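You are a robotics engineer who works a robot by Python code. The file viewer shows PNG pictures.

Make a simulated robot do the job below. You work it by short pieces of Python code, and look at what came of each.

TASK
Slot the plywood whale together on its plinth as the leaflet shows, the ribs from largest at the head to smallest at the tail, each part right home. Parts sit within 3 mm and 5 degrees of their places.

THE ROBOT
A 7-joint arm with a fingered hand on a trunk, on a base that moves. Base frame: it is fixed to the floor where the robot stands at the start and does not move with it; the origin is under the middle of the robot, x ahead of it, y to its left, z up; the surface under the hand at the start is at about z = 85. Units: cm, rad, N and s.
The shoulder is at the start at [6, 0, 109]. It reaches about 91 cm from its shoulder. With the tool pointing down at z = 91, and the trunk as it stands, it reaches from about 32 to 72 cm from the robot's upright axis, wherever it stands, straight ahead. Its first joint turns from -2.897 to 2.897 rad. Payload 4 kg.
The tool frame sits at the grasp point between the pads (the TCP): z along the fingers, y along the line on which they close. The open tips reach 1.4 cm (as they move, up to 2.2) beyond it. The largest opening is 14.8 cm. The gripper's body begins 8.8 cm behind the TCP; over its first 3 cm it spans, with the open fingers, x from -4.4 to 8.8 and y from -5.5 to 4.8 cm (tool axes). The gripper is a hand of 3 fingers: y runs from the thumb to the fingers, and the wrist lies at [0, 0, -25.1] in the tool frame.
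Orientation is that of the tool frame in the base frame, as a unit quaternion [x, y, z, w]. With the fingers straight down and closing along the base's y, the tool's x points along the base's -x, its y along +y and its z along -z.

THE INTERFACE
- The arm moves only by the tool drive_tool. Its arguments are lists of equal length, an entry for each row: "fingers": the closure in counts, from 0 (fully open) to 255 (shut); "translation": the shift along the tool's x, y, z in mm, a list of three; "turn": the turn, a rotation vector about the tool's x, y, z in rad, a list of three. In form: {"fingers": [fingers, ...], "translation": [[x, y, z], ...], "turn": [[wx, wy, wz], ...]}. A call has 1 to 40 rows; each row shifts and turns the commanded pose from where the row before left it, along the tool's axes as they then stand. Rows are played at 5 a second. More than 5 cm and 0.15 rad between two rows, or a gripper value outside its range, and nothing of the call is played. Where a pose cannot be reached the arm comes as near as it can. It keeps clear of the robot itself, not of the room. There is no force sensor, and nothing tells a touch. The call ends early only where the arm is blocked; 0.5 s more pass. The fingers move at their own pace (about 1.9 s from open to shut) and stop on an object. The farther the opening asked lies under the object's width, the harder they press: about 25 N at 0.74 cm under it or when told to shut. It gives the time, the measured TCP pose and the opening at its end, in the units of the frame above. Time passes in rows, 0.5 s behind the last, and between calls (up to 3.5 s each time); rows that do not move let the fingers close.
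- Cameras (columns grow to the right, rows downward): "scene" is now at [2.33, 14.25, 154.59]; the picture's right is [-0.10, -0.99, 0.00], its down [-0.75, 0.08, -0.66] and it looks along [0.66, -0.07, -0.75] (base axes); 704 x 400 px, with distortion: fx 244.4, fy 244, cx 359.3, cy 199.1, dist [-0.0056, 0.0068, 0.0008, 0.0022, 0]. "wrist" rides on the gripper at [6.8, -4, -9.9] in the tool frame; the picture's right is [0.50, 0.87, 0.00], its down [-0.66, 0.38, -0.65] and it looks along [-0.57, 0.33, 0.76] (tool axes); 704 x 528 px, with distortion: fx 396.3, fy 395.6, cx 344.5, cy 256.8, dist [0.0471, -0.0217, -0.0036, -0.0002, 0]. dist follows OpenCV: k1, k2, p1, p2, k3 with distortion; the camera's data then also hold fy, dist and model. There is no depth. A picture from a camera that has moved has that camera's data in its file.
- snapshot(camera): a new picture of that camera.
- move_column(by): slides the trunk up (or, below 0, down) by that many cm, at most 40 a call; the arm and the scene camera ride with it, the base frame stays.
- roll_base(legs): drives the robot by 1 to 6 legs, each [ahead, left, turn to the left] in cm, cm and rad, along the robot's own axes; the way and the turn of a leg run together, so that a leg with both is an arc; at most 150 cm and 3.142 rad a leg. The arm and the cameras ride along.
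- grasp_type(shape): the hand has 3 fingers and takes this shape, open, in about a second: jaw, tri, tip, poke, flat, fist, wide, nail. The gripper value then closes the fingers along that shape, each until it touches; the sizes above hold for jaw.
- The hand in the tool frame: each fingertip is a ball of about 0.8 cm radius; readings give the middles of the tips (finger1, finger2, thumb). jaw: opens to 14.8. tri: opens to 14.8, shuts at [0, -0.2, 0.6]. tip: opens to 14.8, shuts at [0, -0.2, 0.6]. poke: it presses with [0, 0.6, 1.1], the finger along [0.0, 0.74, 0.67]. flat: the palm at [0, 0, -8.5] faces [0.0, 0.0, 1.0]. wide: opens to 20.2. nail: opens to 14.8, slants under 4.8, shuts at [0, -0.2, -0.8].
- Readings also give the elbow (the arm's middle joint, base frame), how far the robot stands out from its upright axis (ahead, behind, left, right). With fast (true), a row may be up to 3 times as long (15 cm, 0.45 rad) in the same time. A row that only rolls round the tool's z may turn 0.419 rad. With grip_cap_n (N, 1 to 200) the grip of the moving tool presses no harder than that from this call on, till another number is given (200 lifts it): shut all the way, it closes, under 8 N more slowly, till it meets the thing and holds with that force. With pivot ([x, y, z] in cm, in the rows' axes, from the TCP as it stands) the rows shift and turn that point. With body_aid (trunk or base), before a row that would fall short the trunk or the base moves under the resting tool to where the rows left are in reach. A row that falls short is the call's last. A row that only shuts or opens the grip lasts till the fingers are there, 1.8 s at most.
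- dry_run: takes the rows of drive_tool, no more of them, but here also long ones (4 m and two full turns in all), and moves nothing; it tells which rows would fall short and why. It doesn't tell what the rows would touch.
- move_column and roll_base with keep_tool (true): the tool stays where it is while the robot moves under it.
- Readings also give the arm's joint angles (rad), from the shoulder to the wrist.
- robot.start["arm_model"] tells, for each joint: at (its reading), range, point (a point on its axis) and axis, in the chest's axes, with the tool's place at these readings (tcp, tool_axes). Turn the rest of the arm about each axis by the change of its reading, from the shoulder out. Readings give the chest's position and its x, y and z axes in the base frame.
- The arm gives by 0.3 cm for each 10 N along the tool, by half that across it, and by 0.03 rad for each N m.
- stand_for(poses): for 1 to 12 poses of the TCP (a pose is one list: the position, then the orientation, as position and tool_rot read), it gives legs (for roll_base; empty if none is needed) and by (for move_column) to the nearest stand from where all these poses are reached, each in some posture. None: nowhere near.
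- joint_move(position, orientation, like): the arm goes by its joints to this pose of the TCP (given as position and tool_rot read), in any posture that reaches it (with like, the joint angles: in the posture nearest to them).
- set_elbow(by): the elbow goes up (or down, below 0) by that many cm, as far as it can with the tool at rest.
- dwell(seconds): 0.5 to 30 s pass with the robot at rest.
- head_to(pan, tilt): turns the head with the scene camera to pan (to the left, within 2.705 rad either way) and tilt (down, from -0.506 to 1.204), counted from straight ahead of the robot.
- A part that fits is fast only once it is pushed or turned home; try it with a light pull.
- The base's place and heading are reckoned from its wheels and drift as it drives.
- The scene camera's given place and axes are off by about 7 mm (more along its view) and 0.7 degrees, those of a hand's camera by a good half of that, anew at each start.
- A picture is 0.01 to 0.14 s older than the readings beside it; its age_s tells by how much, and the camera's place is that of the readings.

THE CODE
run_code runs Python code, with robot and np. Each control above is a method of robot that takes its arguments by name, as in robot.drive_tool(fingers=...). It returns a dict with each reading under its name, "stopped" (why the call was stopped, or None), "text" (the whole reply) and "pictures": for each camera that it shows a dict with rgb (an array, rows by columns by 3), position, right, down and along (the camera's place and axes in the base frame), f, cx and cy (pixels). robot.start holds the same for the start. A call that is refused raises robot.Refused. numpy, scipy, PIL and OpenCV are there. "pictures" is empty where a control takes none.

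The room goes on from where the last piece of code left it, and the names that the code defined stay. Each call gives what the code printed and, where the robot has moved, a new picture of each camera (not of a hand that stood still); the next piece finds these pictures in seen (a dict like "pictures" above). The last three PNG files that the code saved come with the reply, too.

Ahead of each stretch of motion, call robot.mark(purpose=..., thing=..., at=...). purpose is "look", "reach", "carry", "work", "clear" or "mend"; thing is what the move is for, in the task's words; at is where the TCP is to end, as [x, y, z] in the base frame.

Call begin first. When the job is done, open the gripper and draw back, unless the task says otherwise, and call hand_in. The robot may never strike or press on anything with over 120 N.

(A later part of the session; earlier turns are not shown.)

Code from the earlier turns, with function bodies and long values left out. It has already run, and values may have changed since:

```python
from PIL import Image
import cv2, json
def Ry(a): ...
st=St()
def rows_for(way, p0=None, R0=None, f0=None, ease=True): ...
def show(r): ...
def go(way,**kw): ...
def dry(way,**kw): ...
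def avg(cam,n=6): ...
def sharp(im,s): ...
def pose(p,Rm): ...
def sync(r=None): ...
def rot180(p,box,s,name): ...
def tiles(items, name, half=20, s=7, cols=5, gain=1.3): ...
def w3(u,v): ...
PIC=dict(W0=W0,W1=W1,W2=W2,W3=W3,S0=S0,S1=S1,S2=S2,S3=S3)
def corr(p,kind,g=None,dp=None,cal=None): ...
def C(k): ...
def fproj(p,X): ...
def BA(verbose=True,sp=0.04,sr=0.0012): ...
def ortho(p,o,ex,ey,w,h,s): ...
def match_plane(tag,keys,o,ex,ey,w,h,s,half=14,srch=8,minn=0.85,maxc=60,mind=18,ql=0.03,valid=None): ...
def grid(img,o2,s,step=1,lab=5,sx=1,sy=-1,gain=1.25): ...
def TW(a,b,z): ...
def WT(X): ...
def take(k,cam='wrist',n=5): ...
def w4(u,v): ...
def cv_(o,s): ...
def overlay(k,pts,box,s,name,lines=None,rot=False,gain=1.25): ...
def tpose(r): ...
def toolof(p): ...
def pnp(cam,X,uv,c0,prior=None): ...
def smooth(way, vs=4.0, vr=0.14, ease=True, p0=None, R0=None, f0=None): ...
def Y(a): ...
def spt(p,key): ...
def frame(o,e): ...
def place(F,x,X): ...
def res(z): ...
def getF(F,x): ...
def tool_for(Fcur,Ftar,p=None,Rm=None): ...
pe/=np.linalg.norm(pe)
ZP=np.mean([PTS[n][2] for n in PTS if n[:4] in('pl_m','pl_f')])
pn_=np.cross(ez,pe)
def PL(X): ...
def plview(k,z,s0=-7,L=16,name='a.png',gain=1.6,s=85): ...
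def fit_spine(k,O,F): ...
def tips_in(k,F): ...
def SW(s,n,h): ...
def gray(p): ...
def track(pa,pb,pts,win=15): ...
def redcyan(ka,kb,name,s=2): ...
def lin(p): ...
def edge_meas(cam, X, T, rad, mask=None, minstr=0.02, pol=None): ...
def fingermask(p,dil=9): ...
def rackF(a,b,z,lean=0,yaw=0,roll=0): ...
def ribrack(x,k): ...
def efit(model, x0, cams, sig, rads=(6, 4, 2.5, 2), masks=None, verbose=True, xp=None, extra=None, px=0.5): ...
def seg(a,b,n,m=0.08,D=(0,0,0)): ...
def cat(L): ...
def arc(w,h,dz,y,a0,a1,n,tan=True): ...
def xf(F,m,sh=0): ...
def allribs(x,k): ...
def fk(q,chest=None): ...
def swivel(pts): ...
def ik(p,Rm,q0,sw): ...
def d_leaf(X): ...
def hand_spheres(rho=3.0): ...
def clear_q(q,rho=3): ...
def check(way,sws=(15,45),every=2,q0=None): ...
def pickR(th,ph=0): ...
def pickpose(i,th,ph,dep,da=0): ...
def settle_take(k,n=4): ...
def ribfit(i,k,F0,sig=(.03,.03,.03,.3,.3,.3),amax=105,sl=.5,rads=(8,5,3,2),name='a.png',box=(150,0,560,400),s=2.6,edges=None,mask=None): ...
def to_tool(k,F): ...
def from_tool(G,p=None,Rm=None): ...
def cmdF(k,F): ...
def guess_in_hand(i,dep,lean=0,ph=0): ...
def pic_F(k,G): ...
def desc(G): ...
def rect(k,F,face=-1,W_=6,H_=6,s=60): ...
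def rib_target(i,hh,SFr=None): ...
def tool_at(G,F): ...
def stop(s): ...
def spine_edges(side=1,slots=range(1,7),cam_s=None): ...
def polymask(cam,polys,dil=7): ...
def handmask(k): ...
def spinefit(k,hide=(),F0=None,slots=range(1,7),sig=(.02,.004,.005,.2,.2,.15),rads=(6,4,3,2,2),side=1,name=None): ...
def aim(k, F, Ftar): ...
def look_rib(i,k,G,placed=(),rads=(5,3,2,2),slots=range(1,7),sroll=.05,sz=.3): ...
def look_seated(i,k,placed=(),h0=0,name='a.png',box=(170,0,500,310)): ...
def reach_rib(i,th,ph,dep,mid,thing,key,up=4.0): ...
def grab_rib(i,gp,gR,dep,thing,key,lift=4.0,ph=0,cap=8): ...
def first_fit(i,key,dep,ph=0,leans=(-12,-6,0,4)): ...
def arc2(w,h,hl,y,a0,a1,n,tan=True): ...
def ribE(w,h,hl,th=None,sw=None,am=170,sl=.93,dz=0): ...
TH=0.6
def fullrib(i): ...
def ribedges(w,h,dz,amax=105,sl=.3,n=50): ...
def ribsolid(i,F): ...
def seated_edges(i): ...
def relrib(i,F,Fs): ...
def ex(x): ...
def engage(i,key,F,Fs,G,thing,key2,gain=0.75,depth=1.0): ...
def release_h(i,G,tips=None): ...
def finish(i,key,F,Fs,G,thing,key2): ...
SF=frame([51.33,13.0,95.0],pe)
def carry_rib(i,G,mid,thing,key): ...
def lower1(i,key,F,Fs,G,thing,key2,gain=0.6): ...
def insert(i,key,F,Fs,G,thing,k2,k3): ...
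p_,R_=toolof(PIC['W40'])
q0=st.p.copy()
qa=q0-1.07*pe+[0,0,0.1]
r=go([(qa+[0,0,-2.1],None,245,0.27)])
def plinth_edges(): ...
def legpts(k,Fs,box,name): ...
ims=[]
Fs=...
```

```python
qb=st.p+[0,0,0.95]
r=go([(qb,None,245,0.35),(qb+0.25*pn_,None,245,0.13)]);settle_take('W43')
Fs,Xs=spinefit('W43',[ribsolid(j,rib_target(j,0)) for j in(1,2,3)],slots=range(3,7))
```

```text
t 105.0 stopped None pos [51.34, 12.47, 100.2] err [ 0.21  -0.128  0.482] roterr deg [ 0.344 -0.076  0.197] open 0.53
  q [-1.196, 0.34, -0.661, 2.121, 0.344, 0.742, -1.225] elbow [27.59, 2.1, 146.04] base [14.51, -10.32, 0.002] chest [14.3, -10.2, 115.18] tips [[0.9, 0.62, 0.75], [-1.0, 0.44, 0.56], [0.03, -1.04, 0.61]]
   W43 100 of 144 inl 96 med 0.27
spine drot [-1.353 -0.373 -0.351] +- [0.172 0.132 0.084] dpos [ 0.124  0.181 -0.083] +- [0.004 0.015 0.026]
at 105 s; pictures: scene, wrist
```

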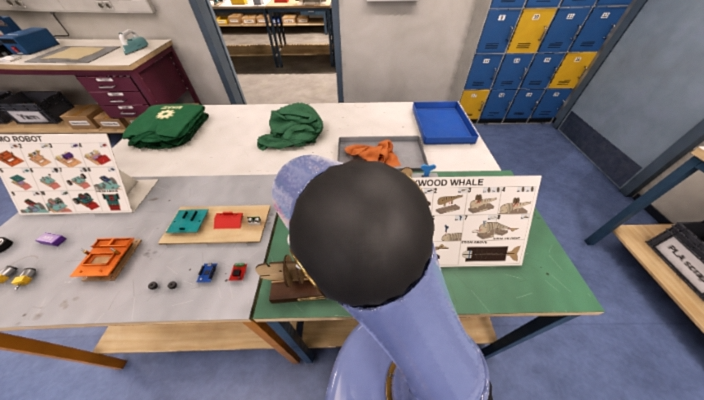

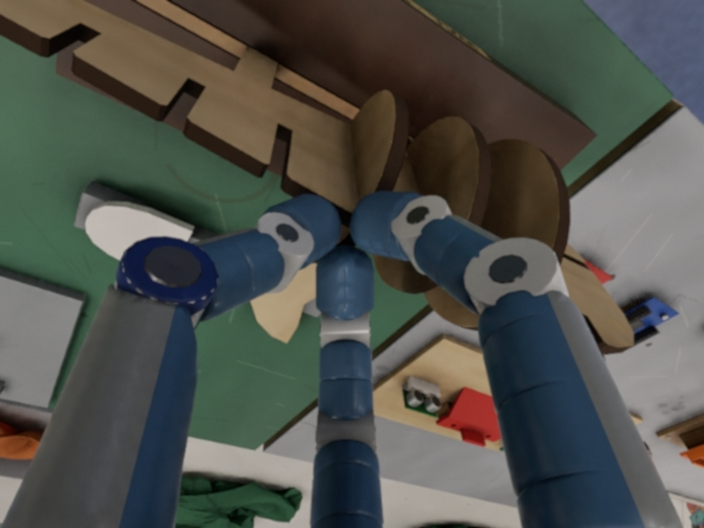

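```python
robot.mark(purpose='clear',thing='third rib',at=(st.p+[0,0,1]).tolist())
r=go([(st.p-0.2*pn_+[0,0,.3],None,245,0.4),(st.p-0.2*pn_+[0,0,1.0],None,245,0.7)])
gp,gR=reach_rib(4,26,0,1.15,[((66,10,106),Ry(-5)@Y(-28),170),((84,-6,104),Ry(-18)@Y(-75),168),((92,-20,99.5),Ry(-25)@Y(-93),168)],'fourth rib','W44')
```

```text
t 106.5 stopped None pos [51.52, 12.5, 100.49] err [ 0.19  -0.092 -0.228] roterr deg [0.002 0.043 0.31 ] open 0.68
  q [-1.201, 0.337, -0.667, 2.11, 0.328, 0.756, -1.21] elbow [27.69, 1.81, 145.9] base [14.51, -10.31, 0.002] chest [14.42, -10.07, 115.26] tips [[0.99, 0.66, 0.63], [-0.9, 0.51, 0.62], [0.03, -1.04, 0.61]]
sw 15 arm clr 7.1 hand clr 9.1 ikerr 0.00 maxreach 64.2 q [ 0.124  1.168 -0.286  0.739  0.412  0.823 -0.3  ]
sw 45 arm clr 5.9 hand clr 9.1 ikerr 0.00 maxreach 64.2 q [-0.042  1.266 -0.834  0.739  1.019  0.948 -0.486]
18 rows: every row is in reach
fingertips at the last pose, as now bent (base frame): [[94.9, -24.4, 95.9], [94.6, -26.3, 95.8], [93.3, -25.3, 95.1]]
t 110.6 stopped None pos [93.83, -25.35, 96.0] err [-0.014  0.019 -0.232] roterr deg [0.094 0.304 0.06 ] open 5.09
  q [-0.016, 1.255, -0.752, 0.724, 0.932, 0.929, -0.463] elbow [53.3, -12.11, 123.31] base [14.51, -10.31, 0.002] chest [14.45, -9.94, 115.36] tips [[2.93, 1.6, 0.57], [-2.96, 1.53, 0.6], [0.01, -3.31, 0.59]]
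   W44 55 of 72 inl 47 med 0.15
rib 4 drot [0.154 0.163 0.215] +- [0.215 0.265 0.211] dpos [-0.029 -0.218 -0.114] +- [0.021 0.025 0.042]
offset [-0.219  0.032  0.193] swivel 40.50357349344099 clear (np.float64(5.985109778355788), np.float64(13.792858034190974))
sw 40.50357349344099 arm clr 3.4 hand clr 13.4 ikerr 0.00 maxreach 63.9 q [-0.026  1.293 -0.742  0.774  0.976  0.856 -0.51 ]
at 111 s; pictures: scene, wrist, a.png
```

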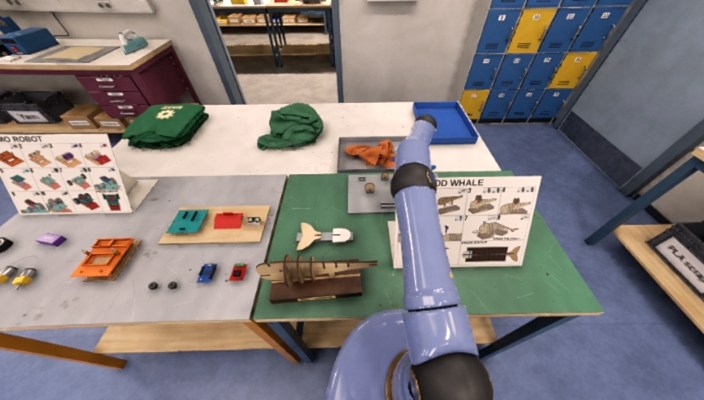

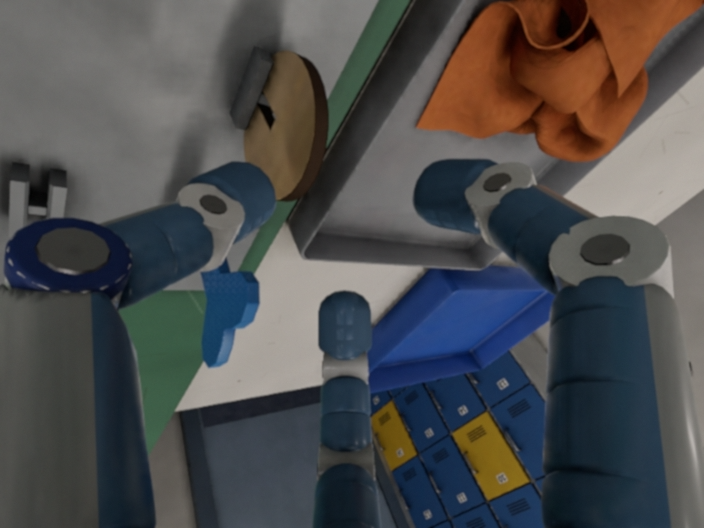

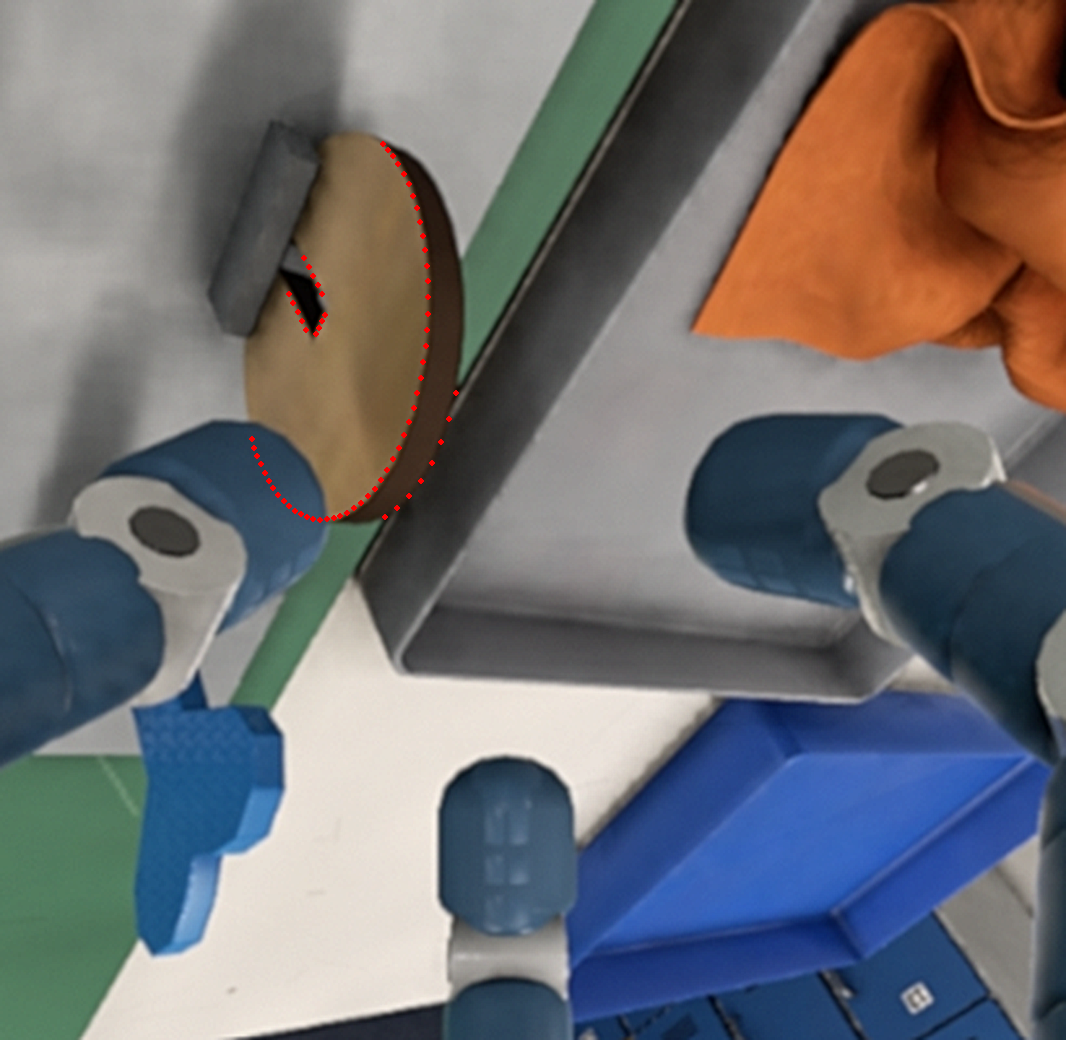

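```python
import time
grab_rib(4,gp,gR,1.15,'fourth rib','W45'); G=first_fit(4,'W45',1.15)
```

```text
t 113.4 stopped None pos [93.73, -25.44, 92.13] err [ 0.105 -0.103 -0.198] roterr deg [0.094 0.304 0.06 ] open 0.88
  q [-0.024, 1.306, -0.759, 0.749, 0.986, 0.874, -0.499] elbow [53.69, -11.44, 121.31] base [14.51, -10.31, 0.002] chest [14.42, -10.13, 114.98] tips [[0.5, 0.44, 0.48], [-0.7, 0.57, 0.42], [0.0, -1.37, 0.63]]
t 114.8 stopped None pos [93.9, -25.36, 96.15] err [ 0.275 -0.023 -0.178] roterr deg [0.011 0.229 0.042] open 0.82
  q [-0.024, 1.25, -0.773, 0.737, 0.951, 0.934, -0.471] elbow [53.07, -11.8, 123.42] base [14.51, -10.31, 0.002] chest [14.42, -10.13, 114.98] tips [[0.44, 0.41, 0.45], [-0.75, 0.43, 0.43], [-0.02, -1.27, 0.6]]
   W45 75 of 134 inl 75 med 0.11
rib 4 drot [ 0.028  0.278 -0.042] +- [0.119 0.674 0.154] dpos [-0.01  -0.008  0.031] +- [0.023 0.014 0.055]
in hand: o [-0.027 -0.418  2.459] lean,roll,yaw [2.245 2.116 0.574]
at 115 s; pictures: scene, wrist, b.png, a.png
```

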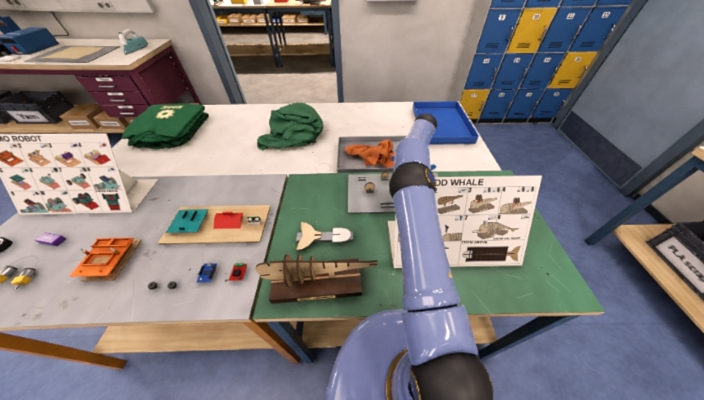

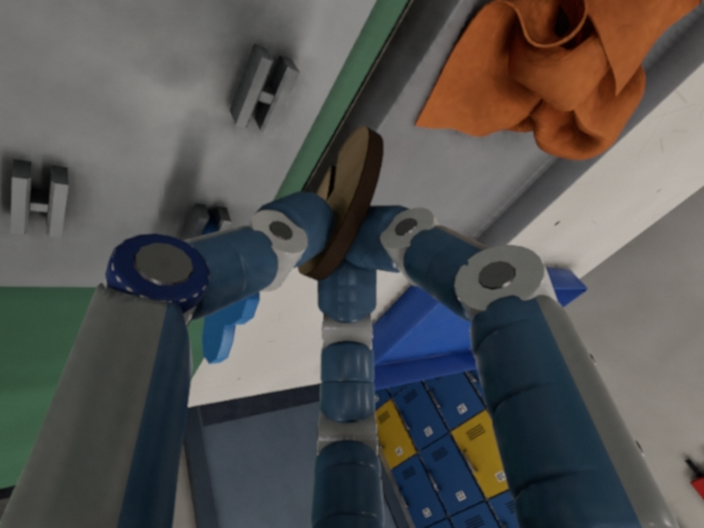

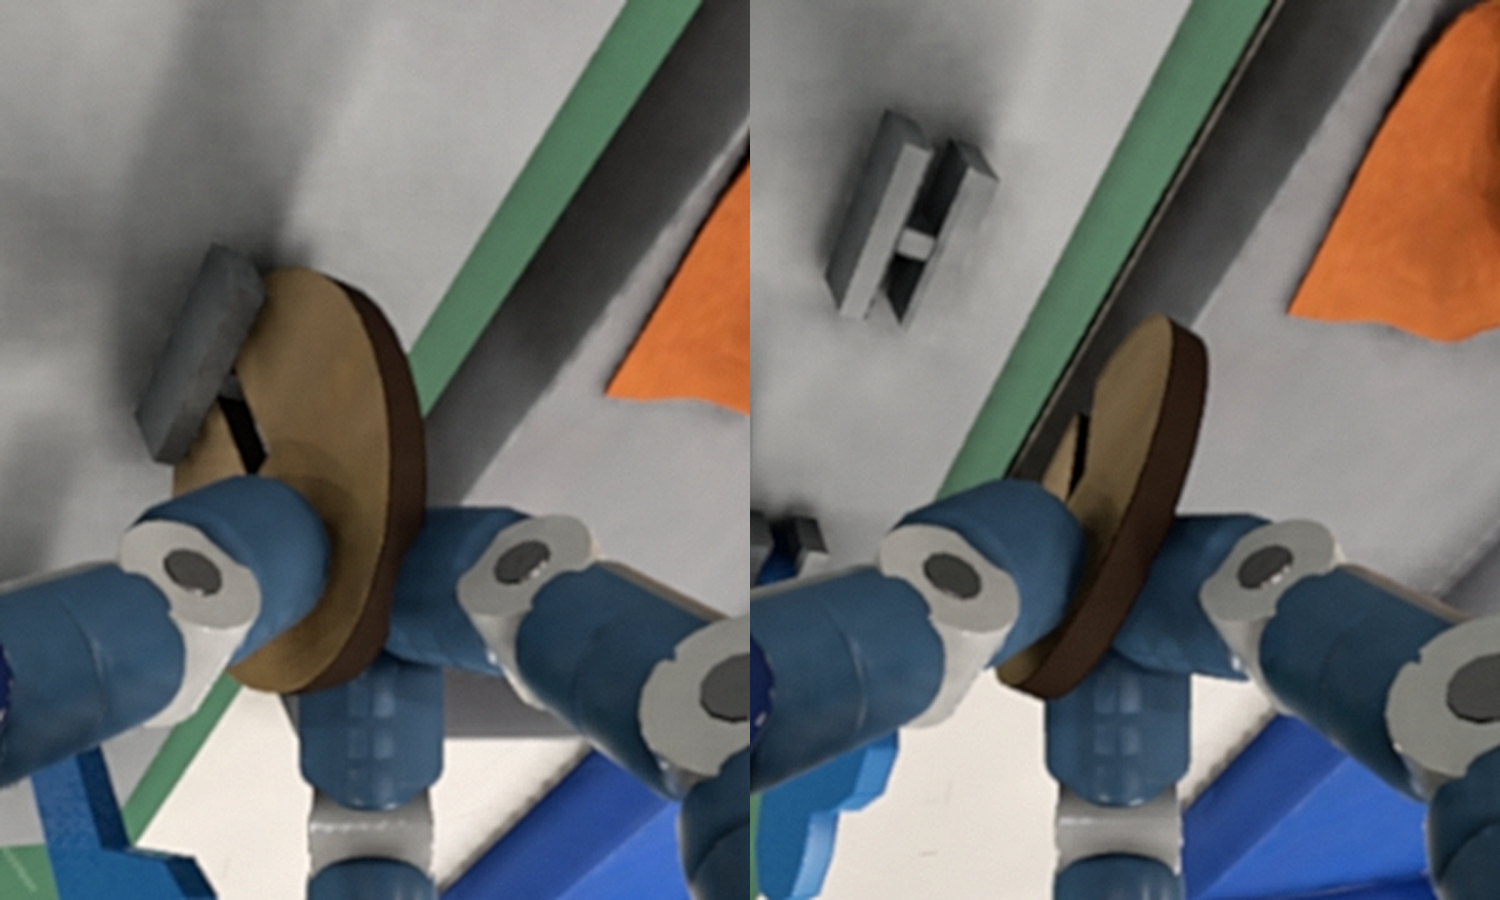

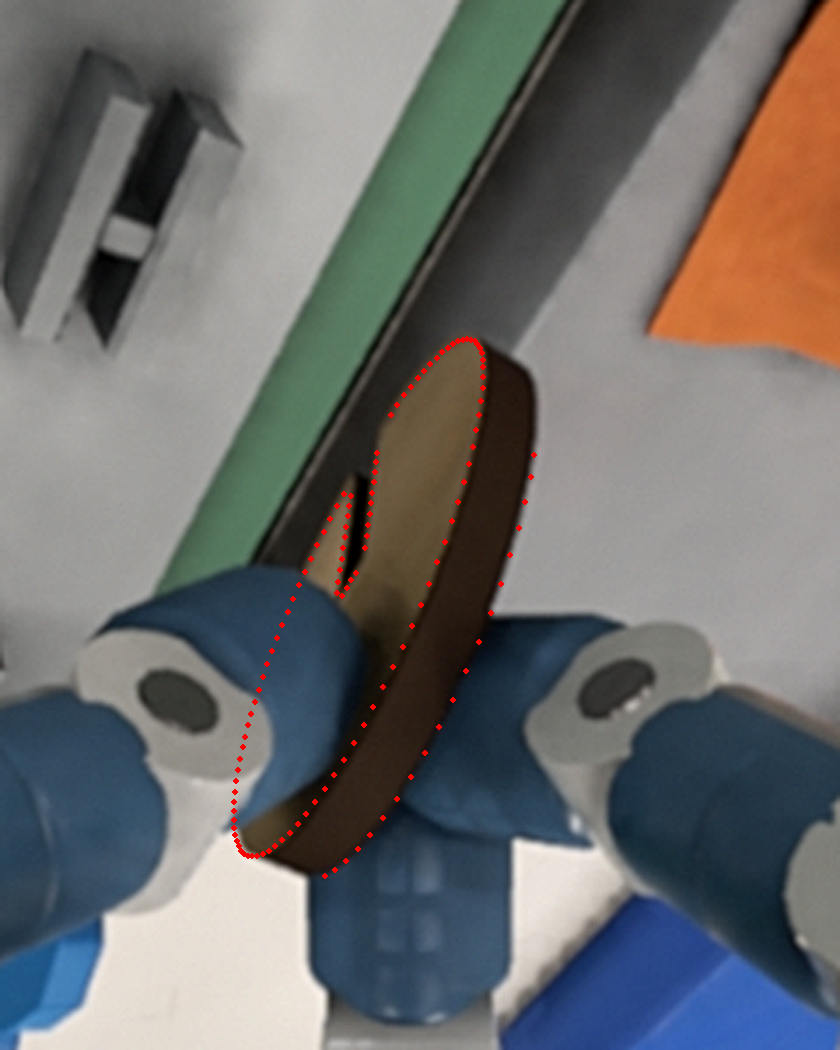

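```python
F,Fs,G=carry_rib(4,G,[((91,-19,101),Ry(-22)@Y(-92),255),((81,-6,106),Ry(-8)@Y(-72),255),((70,5,107.5),Ry(-3)@Y(-38),255)],'fourth rib','W46')
```

```text
sw 15 arm clr 8.4 hand clr 8.9 ikerr 0.00 maxreach 63.7 q [-1.492  0.292 -0.991  2.089  0.245  0.893 -1.166]
sw 45 arm clr 7.1 hand clr 8.9 ikerr 0.00 maxreach 63.7 q [-1.774  0.718 -1.524  2.089  0.76   1.119 -1.643]
20 rows: every row is in reach
fingertips at the last pose, as now bent (base frame): [[50.9, 10.5, 104.0], [52.1, 10.6, 104.1], [51.2, 8.8, 104.0]]
t 119.1 stopped None pos [51.35, 9.9, 104.36] err [ 0.209 -0.296 -0.252] roterr deg [0.087 0.15  0.112] open 0.77
  q [-1.292, 0.241, -0.759, 2.098, 0.148, 0.866, -1.086] elbow [25.87, -0.47, 147.0] base [14.51, -10.32, 0.002] chest [14.5, -9.97, 115.22] tips [[0.44, 0.46, 0.43], [-0.75, 0.43, 0.43], [-0.02, -1.27, 0.6]]
   W46 74 of 134 inl 70 med 0.23
rib 4 drot [ 0.544  3.306 -0.642] +- [0.107 0.687 0.172] dpos [-0.11  -0.023  0.295] +- [0.028 0.01  0.046]
   W46 98 of 144 inl 98 med 0.21
spine drot [-0.639 -0.246 -0.223] +- [0.194 0.17  0.09 ] dpos [ 0.151 -0.158 -0.069] +- [0.005 0.018 0.04 ]
rib rel slot (x across, y along, up): centre [ 0.007 -0.303  7.382] mouth [-0.195 -0.29   4.478] lean,roll,yaw [ 0.23   3.969 -0.392]
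in hand: o [ 0.071 -0.453  2.162] lean,roll,yaw [2.756 5.447 0.075]
at 119 s; pictures: scene, wrist, a.png
```

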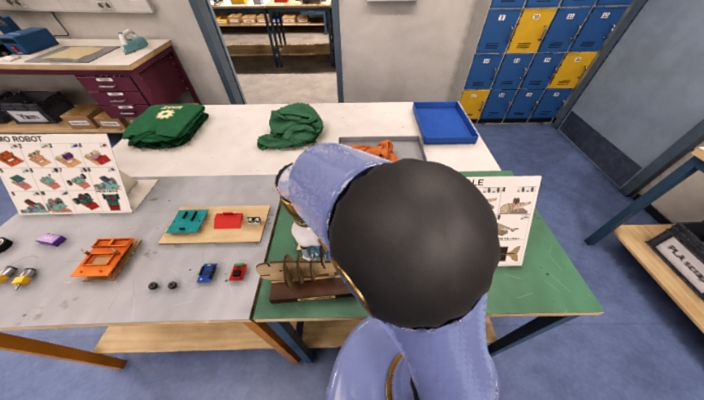

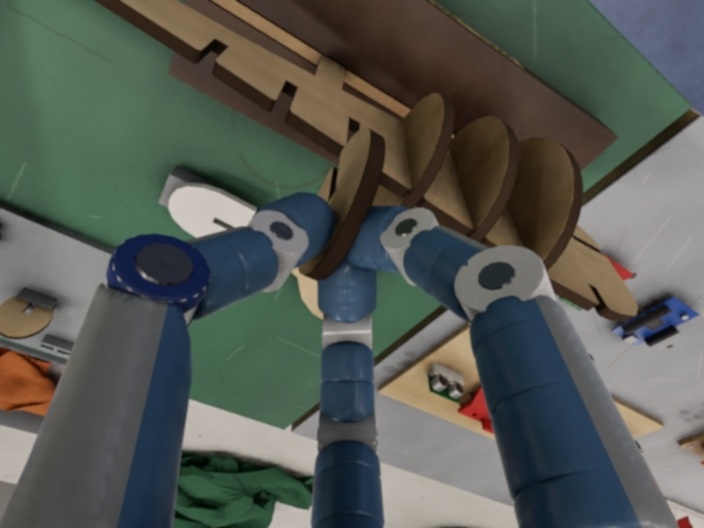

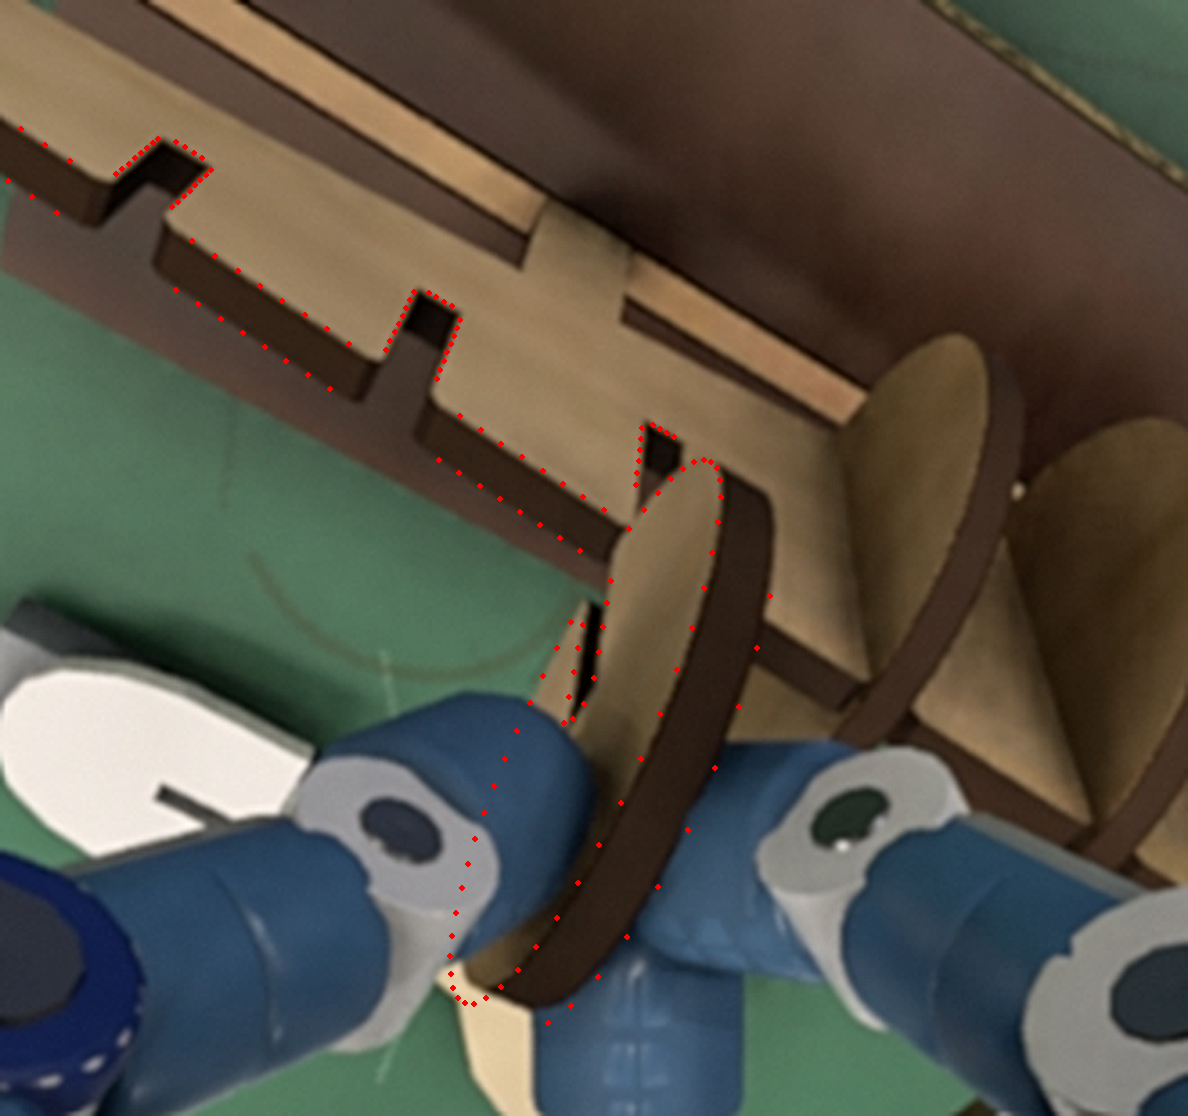

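```python
Image.fromarray(np.hstack([np.array(sharp(Image.fromarray(PIC[k]['rgb']).crop((270,100,420,300)),5)) for k in('W45','W46')])).save('b.png')
```

```text
at 119 s; pictures: b.png
```

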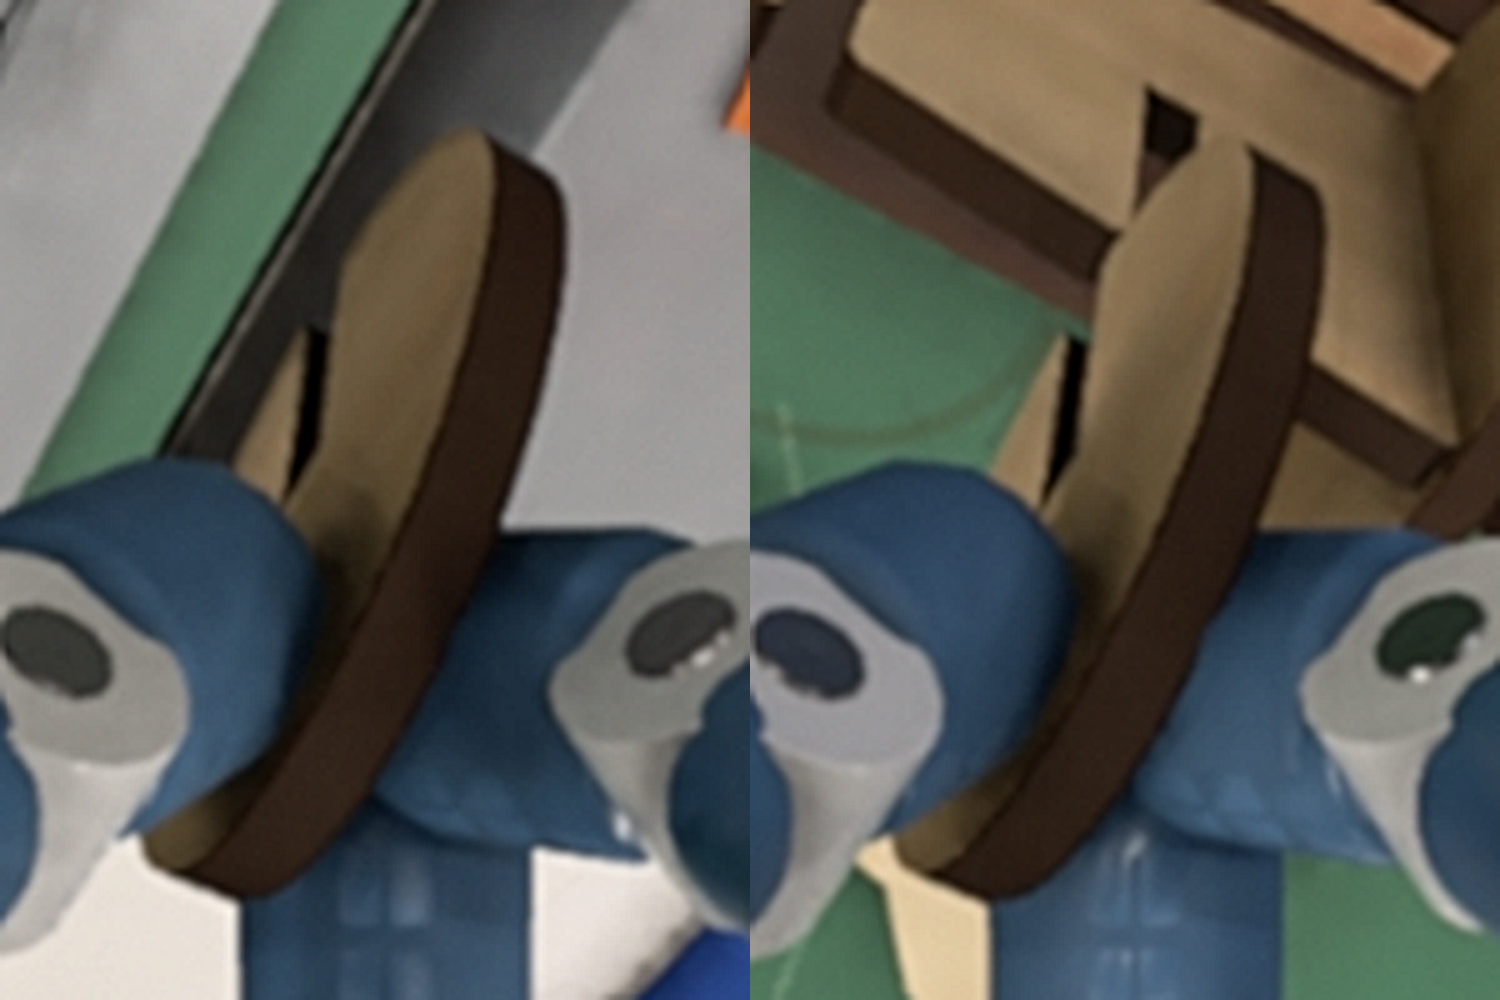

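```python
G45=first_fit(4,'W45',1.15)
def palemask(k,dil=9):
    a=cv2.GaussianBlur(PIC[k]['rgb'],(0,0),1.0).astype(float)
    m=((a[...,0]>190)&(a[...,0]>a[...,2]*1.15)).astype(np.uint8)
    return cv2.dilate(m,np.ones((dil,dil),np.uint8))>0
def look_rib(i,k,G,placed=(),rads=(5,3,2,2),slots=range(1,7),sroll=.03,sz=.1):
    F=ribfit(i,k,pic_F(k,G),sig=(.05,sroll,.05,.15,.3,sz),edges=fullrib(i),rads=rads,name=None,mask=fingermask(PIC[k])|palemask(k,13))
    Fs,Xs=spinefit(k,[ribsolid(i,F)]+[ribsolid(j,rib_target(j,0)) for j in placed],slots=slots);relrib(i,F,Fs)
    G=to_tool(k,F);desc(G)
    overlay(k,np.vstack([Xs,xf(F,fullrib(i))[0][::2]]),(170,0,500,310),3.6,'a.png');return F,Fs,G
F,Fs,G=look_rib(4,'W46',G45,placed=range(1,4),rads=(4,3,2,2),slots=range(3,7))
```

```text
W45 75 of 134 inl 75 med 0.11
rib 4 drot [ 0.028  0.278 -0.042] +- [0.119 0.674 0.154] dpos [-0.01  -0.008  0.031] +- [0.023 0.014 0.055]
in hand: o [-0.027 -0.418  2.459] lean,roll,yaw [2.245 2.116 0.574]
   W46 73 of 134 inl 72 med 0.10
rib 4 drot [ 0.17   0.591 -0.257] +- [0.107 0.65  0.165] dpos [ 0.004  0.064 -0.065] +- [0.025 0.012 0.047]
   W46 98 of 144 inl 98 med 0.21
spine drot [-0.639 -0.246 -0.223] +- [0.194 0.17  0.09 ] dpos [ 0.151 -0.158 -0.069] +- [0.005 0.018 0.04 ]
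rib rel slot (x across, y along, up): centre [ 0.117 -0.217  7.02 ] mouth [ 0.053 -0.223  4.11 ] lean,roll,yaw [-0.122  1.253 -0.007]
in hand: o [-0.029 -0.351  2.522] lean,roll,yaw [2.406 2.717 0.341]
at 119 s; pictures: a.png
```

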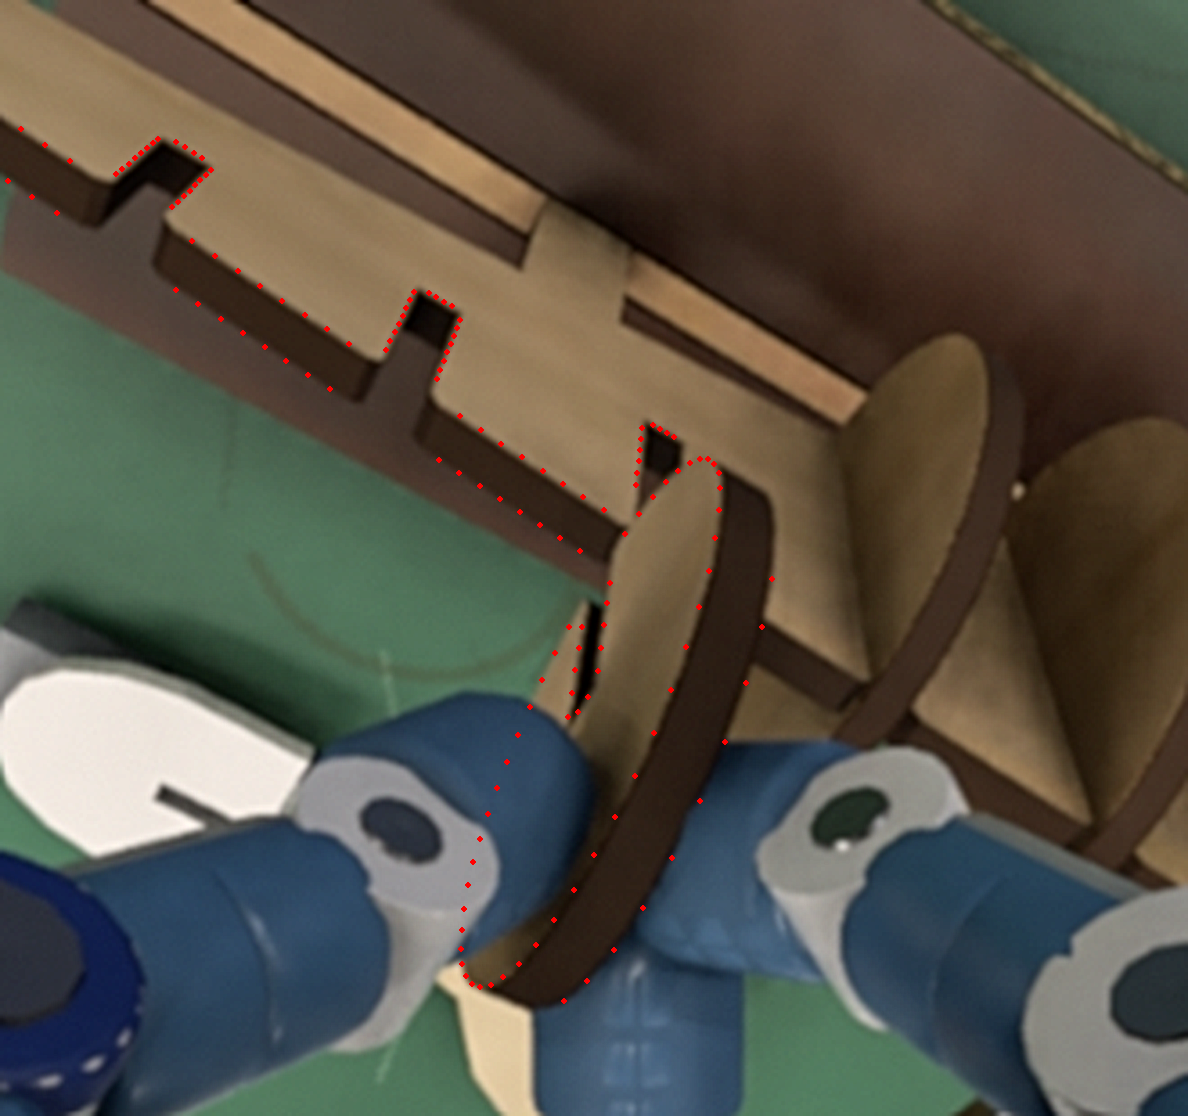

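```python
F,Fs,G=lower1(4,'W46',F,Fs,G,'fourth rib','W47')
```

```text
t 120.5 stopped None pos [51.21, 10.3, 101.17] err [ 0.153 -0.039 -0.332] roterr deg [-0.25   0.032  0.015] open 0.82
  q [-1.267, 0.3, -0.721, 2.147, 0.19, 0.749, -1.103] elbow [26.51, 1.11, 146.6] base [14.51, -10.31, 0.002] chest [14.49, -9.96, 115.22] tips [[0.44, 0.46, 0.43], [-0.75, 0.43, 0.43], [-0.05, -1.27, 0.44]]
   W47 49 of 134 inl 49 med 0.18
rib 4 drot [-0.794 -0.01  -0.351] +- [0.126 0.226 0.176] dpos [ 0.078 -0.027  0.002] +- [0.016 0.009 0.027]
   W47 86 of 144 inl 86 med 0.22
spine drot [-0.83  -0.183 -0.409] +- [0.225 0.165 0.111] dpos [-0.05  -0.107 -0.085] +- [0.006 0.025 0.041]
rib rel slot (x across, y along, up): centre [0.153 0.028 3.893] mouth [ 0.143 -0.017  0.983] lean,roll,yaw [-0.887  0.194 -0.119]
in hand: o [-0.107 -0.378  2.524] lean,roll,yaw [ 1.595  2.72  -0.011]
at 121 s; pictures: scene, wrist, a.png
```

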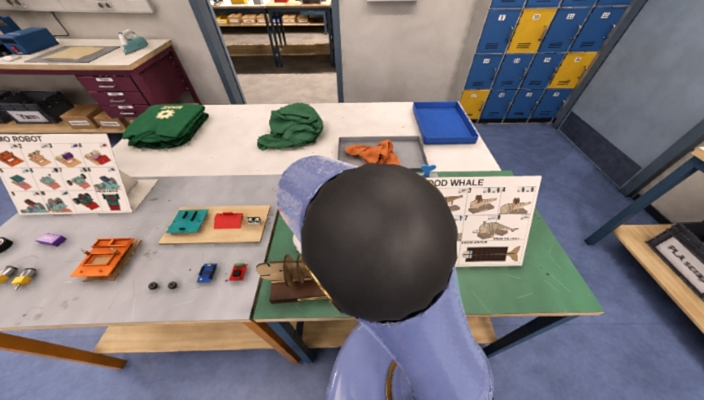

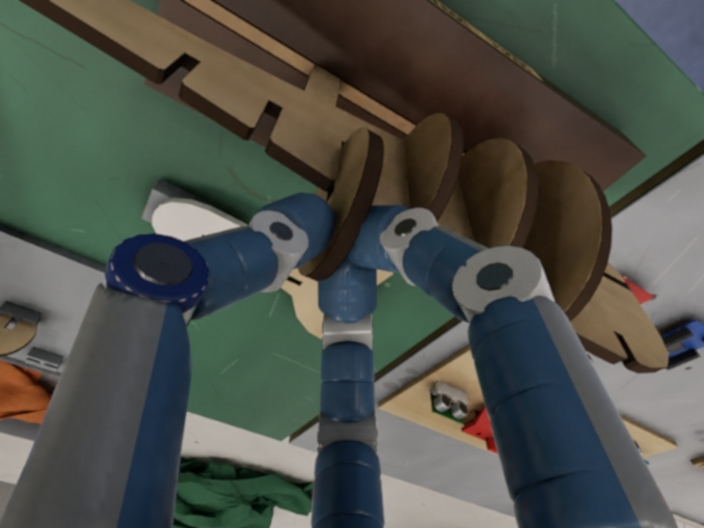

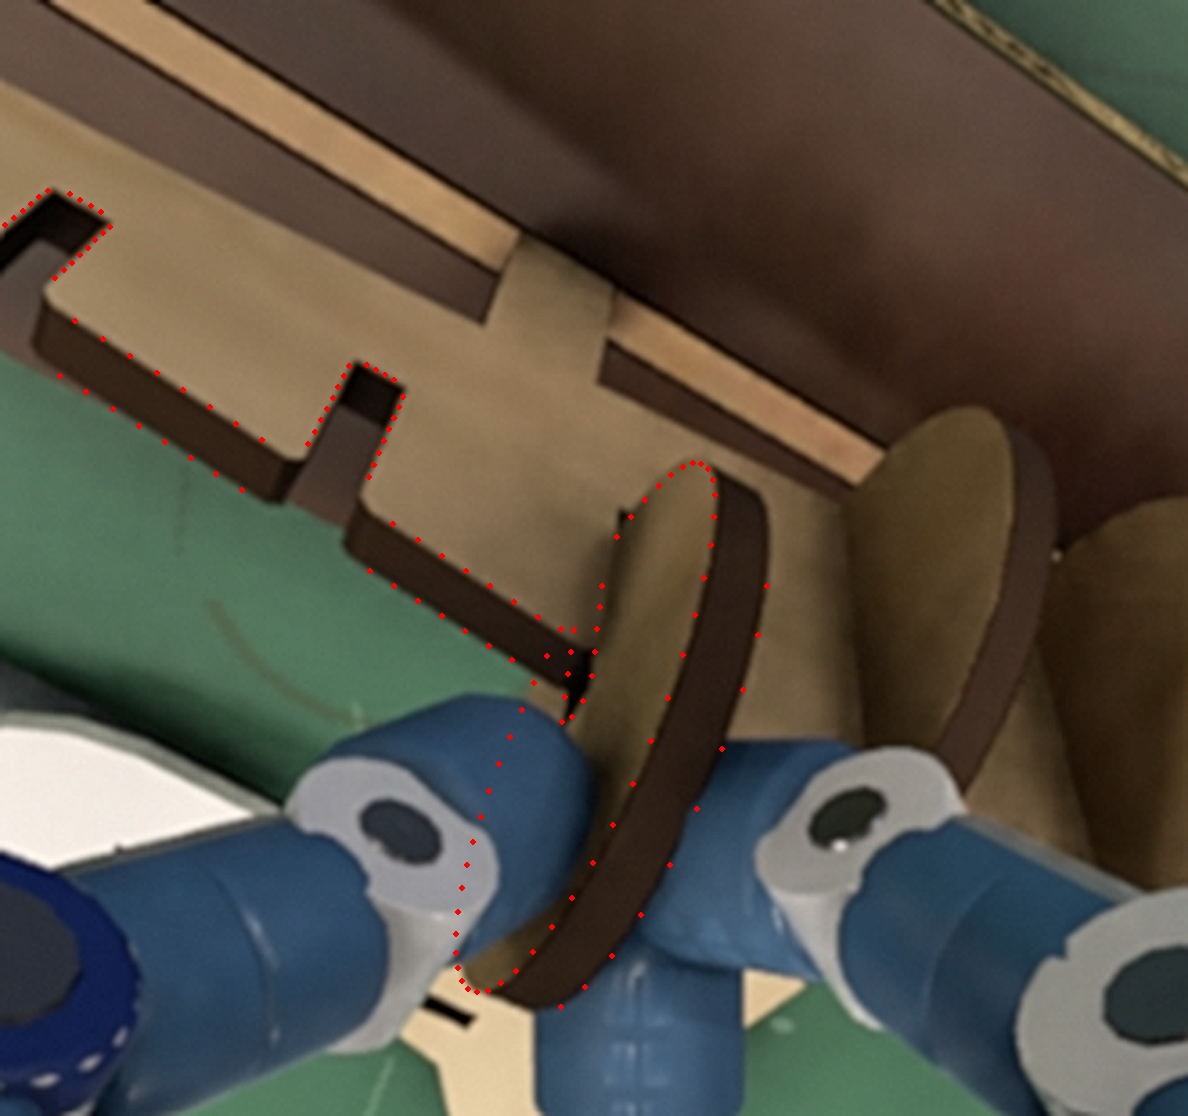

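```python
o=rib_target(4,0,Fs); off=o[1].T@(F[0]-o[0])
Fc=(F[0]-o[1][:,0]*off[0]*0.5,F[1])
F,Fs=insert(4,'W47',Fc,Fs,G,'fourth rib','W48','W49')
```

```text
[-0.064 -0.047 -0.176]
t 122.2 stopped None pos [51.11, 10.18, 100.0] err [ 0.099 -0.119 -0.115] roterr deg [0.01  0.011 0.038] open 0.84
  q [-1.269, 0.319, -0.731, 2.171, 0.246, 0.705, -1.155] elbow [26.55, 1.59, 146.3] base [14.51, -10.31, 0.002] chest [14.44, -10.08, 115.12] tips [[0.44, 0.46, 0.43], [-0.75, 0.43, 0.43], [-0.05, -1.27, 0.44]]
   W48 55 of 134 inl 52 med 0.13
rib 4 drot [-1.36   0.593  0.063] +- [0.159 0.521 0.154] dpos [-0.136 -0.037  0.472] +- [0.017 0.01  0.034]
   W48 82 of 144 inl 82 med 0.23
spine drot [-2.594 -0.091 -0.392] +- [0.213 0.16  0.111] dpos [ 0.019  0.137 -0.17 ] +- [0.006 0.024 0.038]
rib rel slot (x across, y along, up): centre [0.206 0.002 3.148] mouth [ 0.087 -0.061  0.24 ] lean,roll,yaw [-1.253  2.344 -0.087]
in hand: o [ 0.007 -0.428  2.048] lean,roll,yaw [0.239 3.311 0.062]
slip 0.4768686448915047 height 3.147541174858266 wanted 2.500746201549726
NOT RELEASED
at 122 s; pictures: scene, wrist, a.png
```

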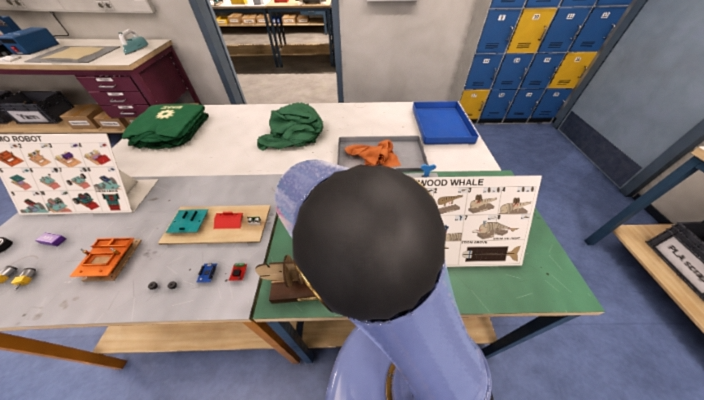

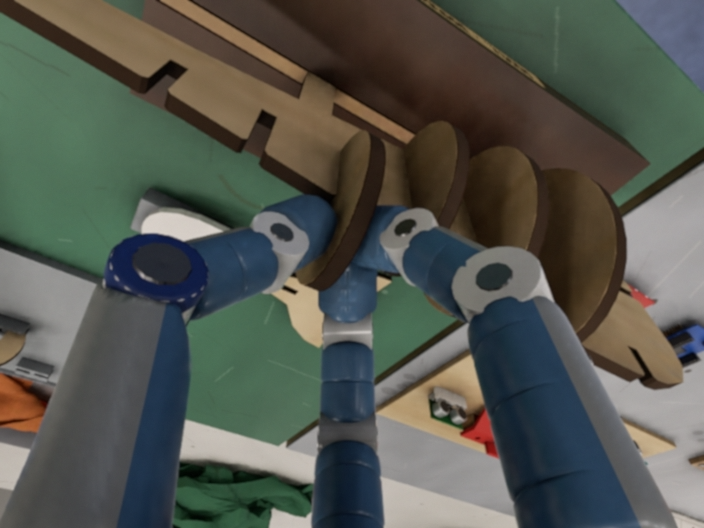

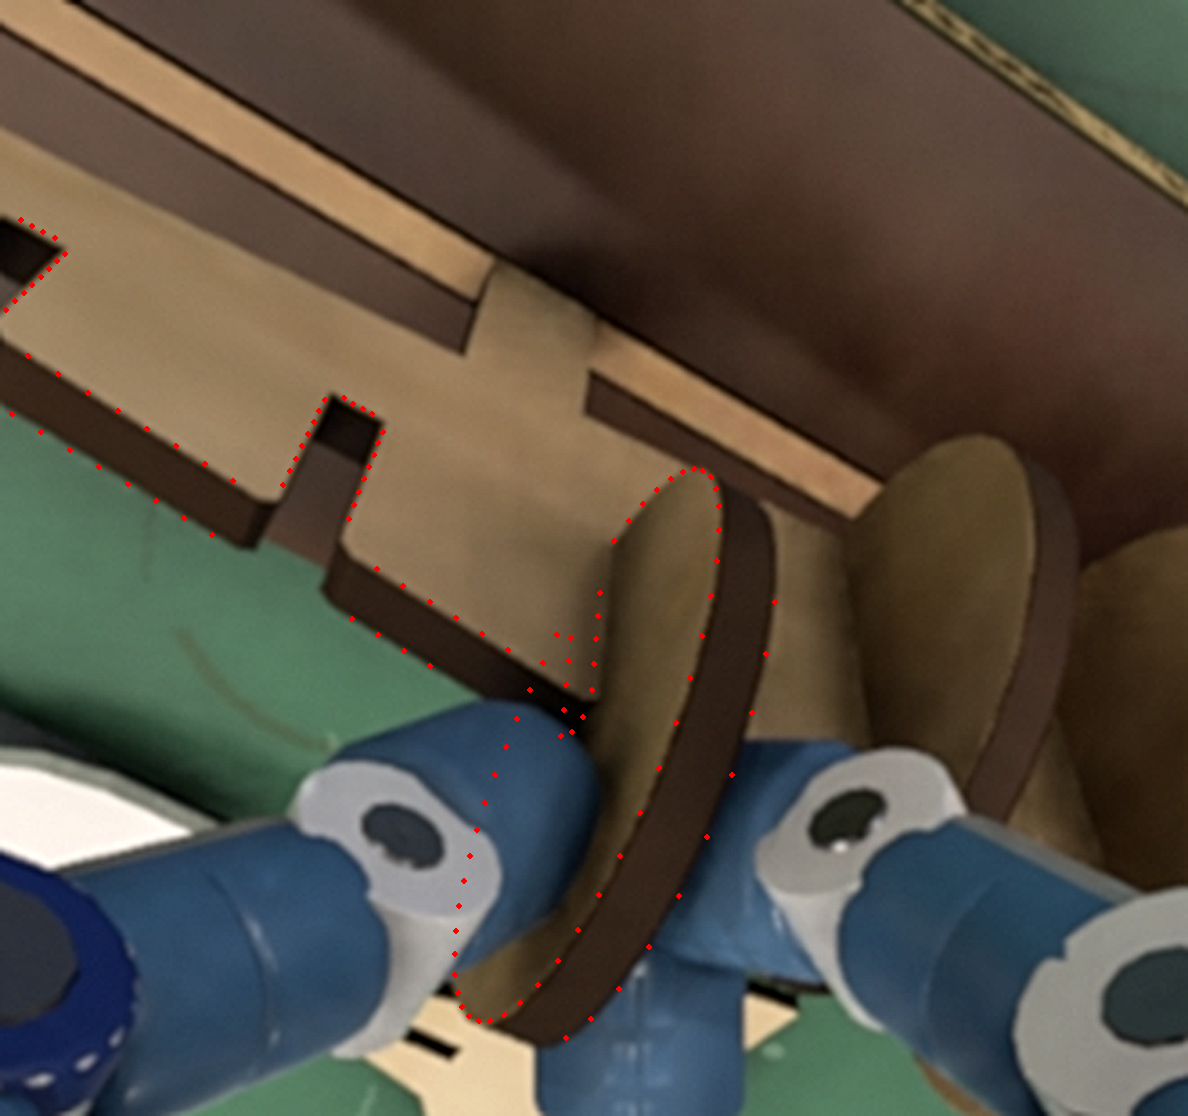

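```python
Image.fromarray(np.hstack([np.array(sharp(Image.fromarray((255*(PIC[k]['rgb']/255.)**0.6).astype(np.uint8)).crop((300,110,400,230)),8)) for k in('W47','W48')])).save('b.png')
for k in('W46','W47','W48'): print(k,toolof(PIC[k])[0])
print(st.p)
```

```text
W46 [ 51.316  10.032 104.44 ]
W47 [ 51.183  10.126 101.296]
W48 [ 51.043  10.178 100.01 ]
[ 51.011  10.299 100.115]
at 122 s; pictures: b.png
```

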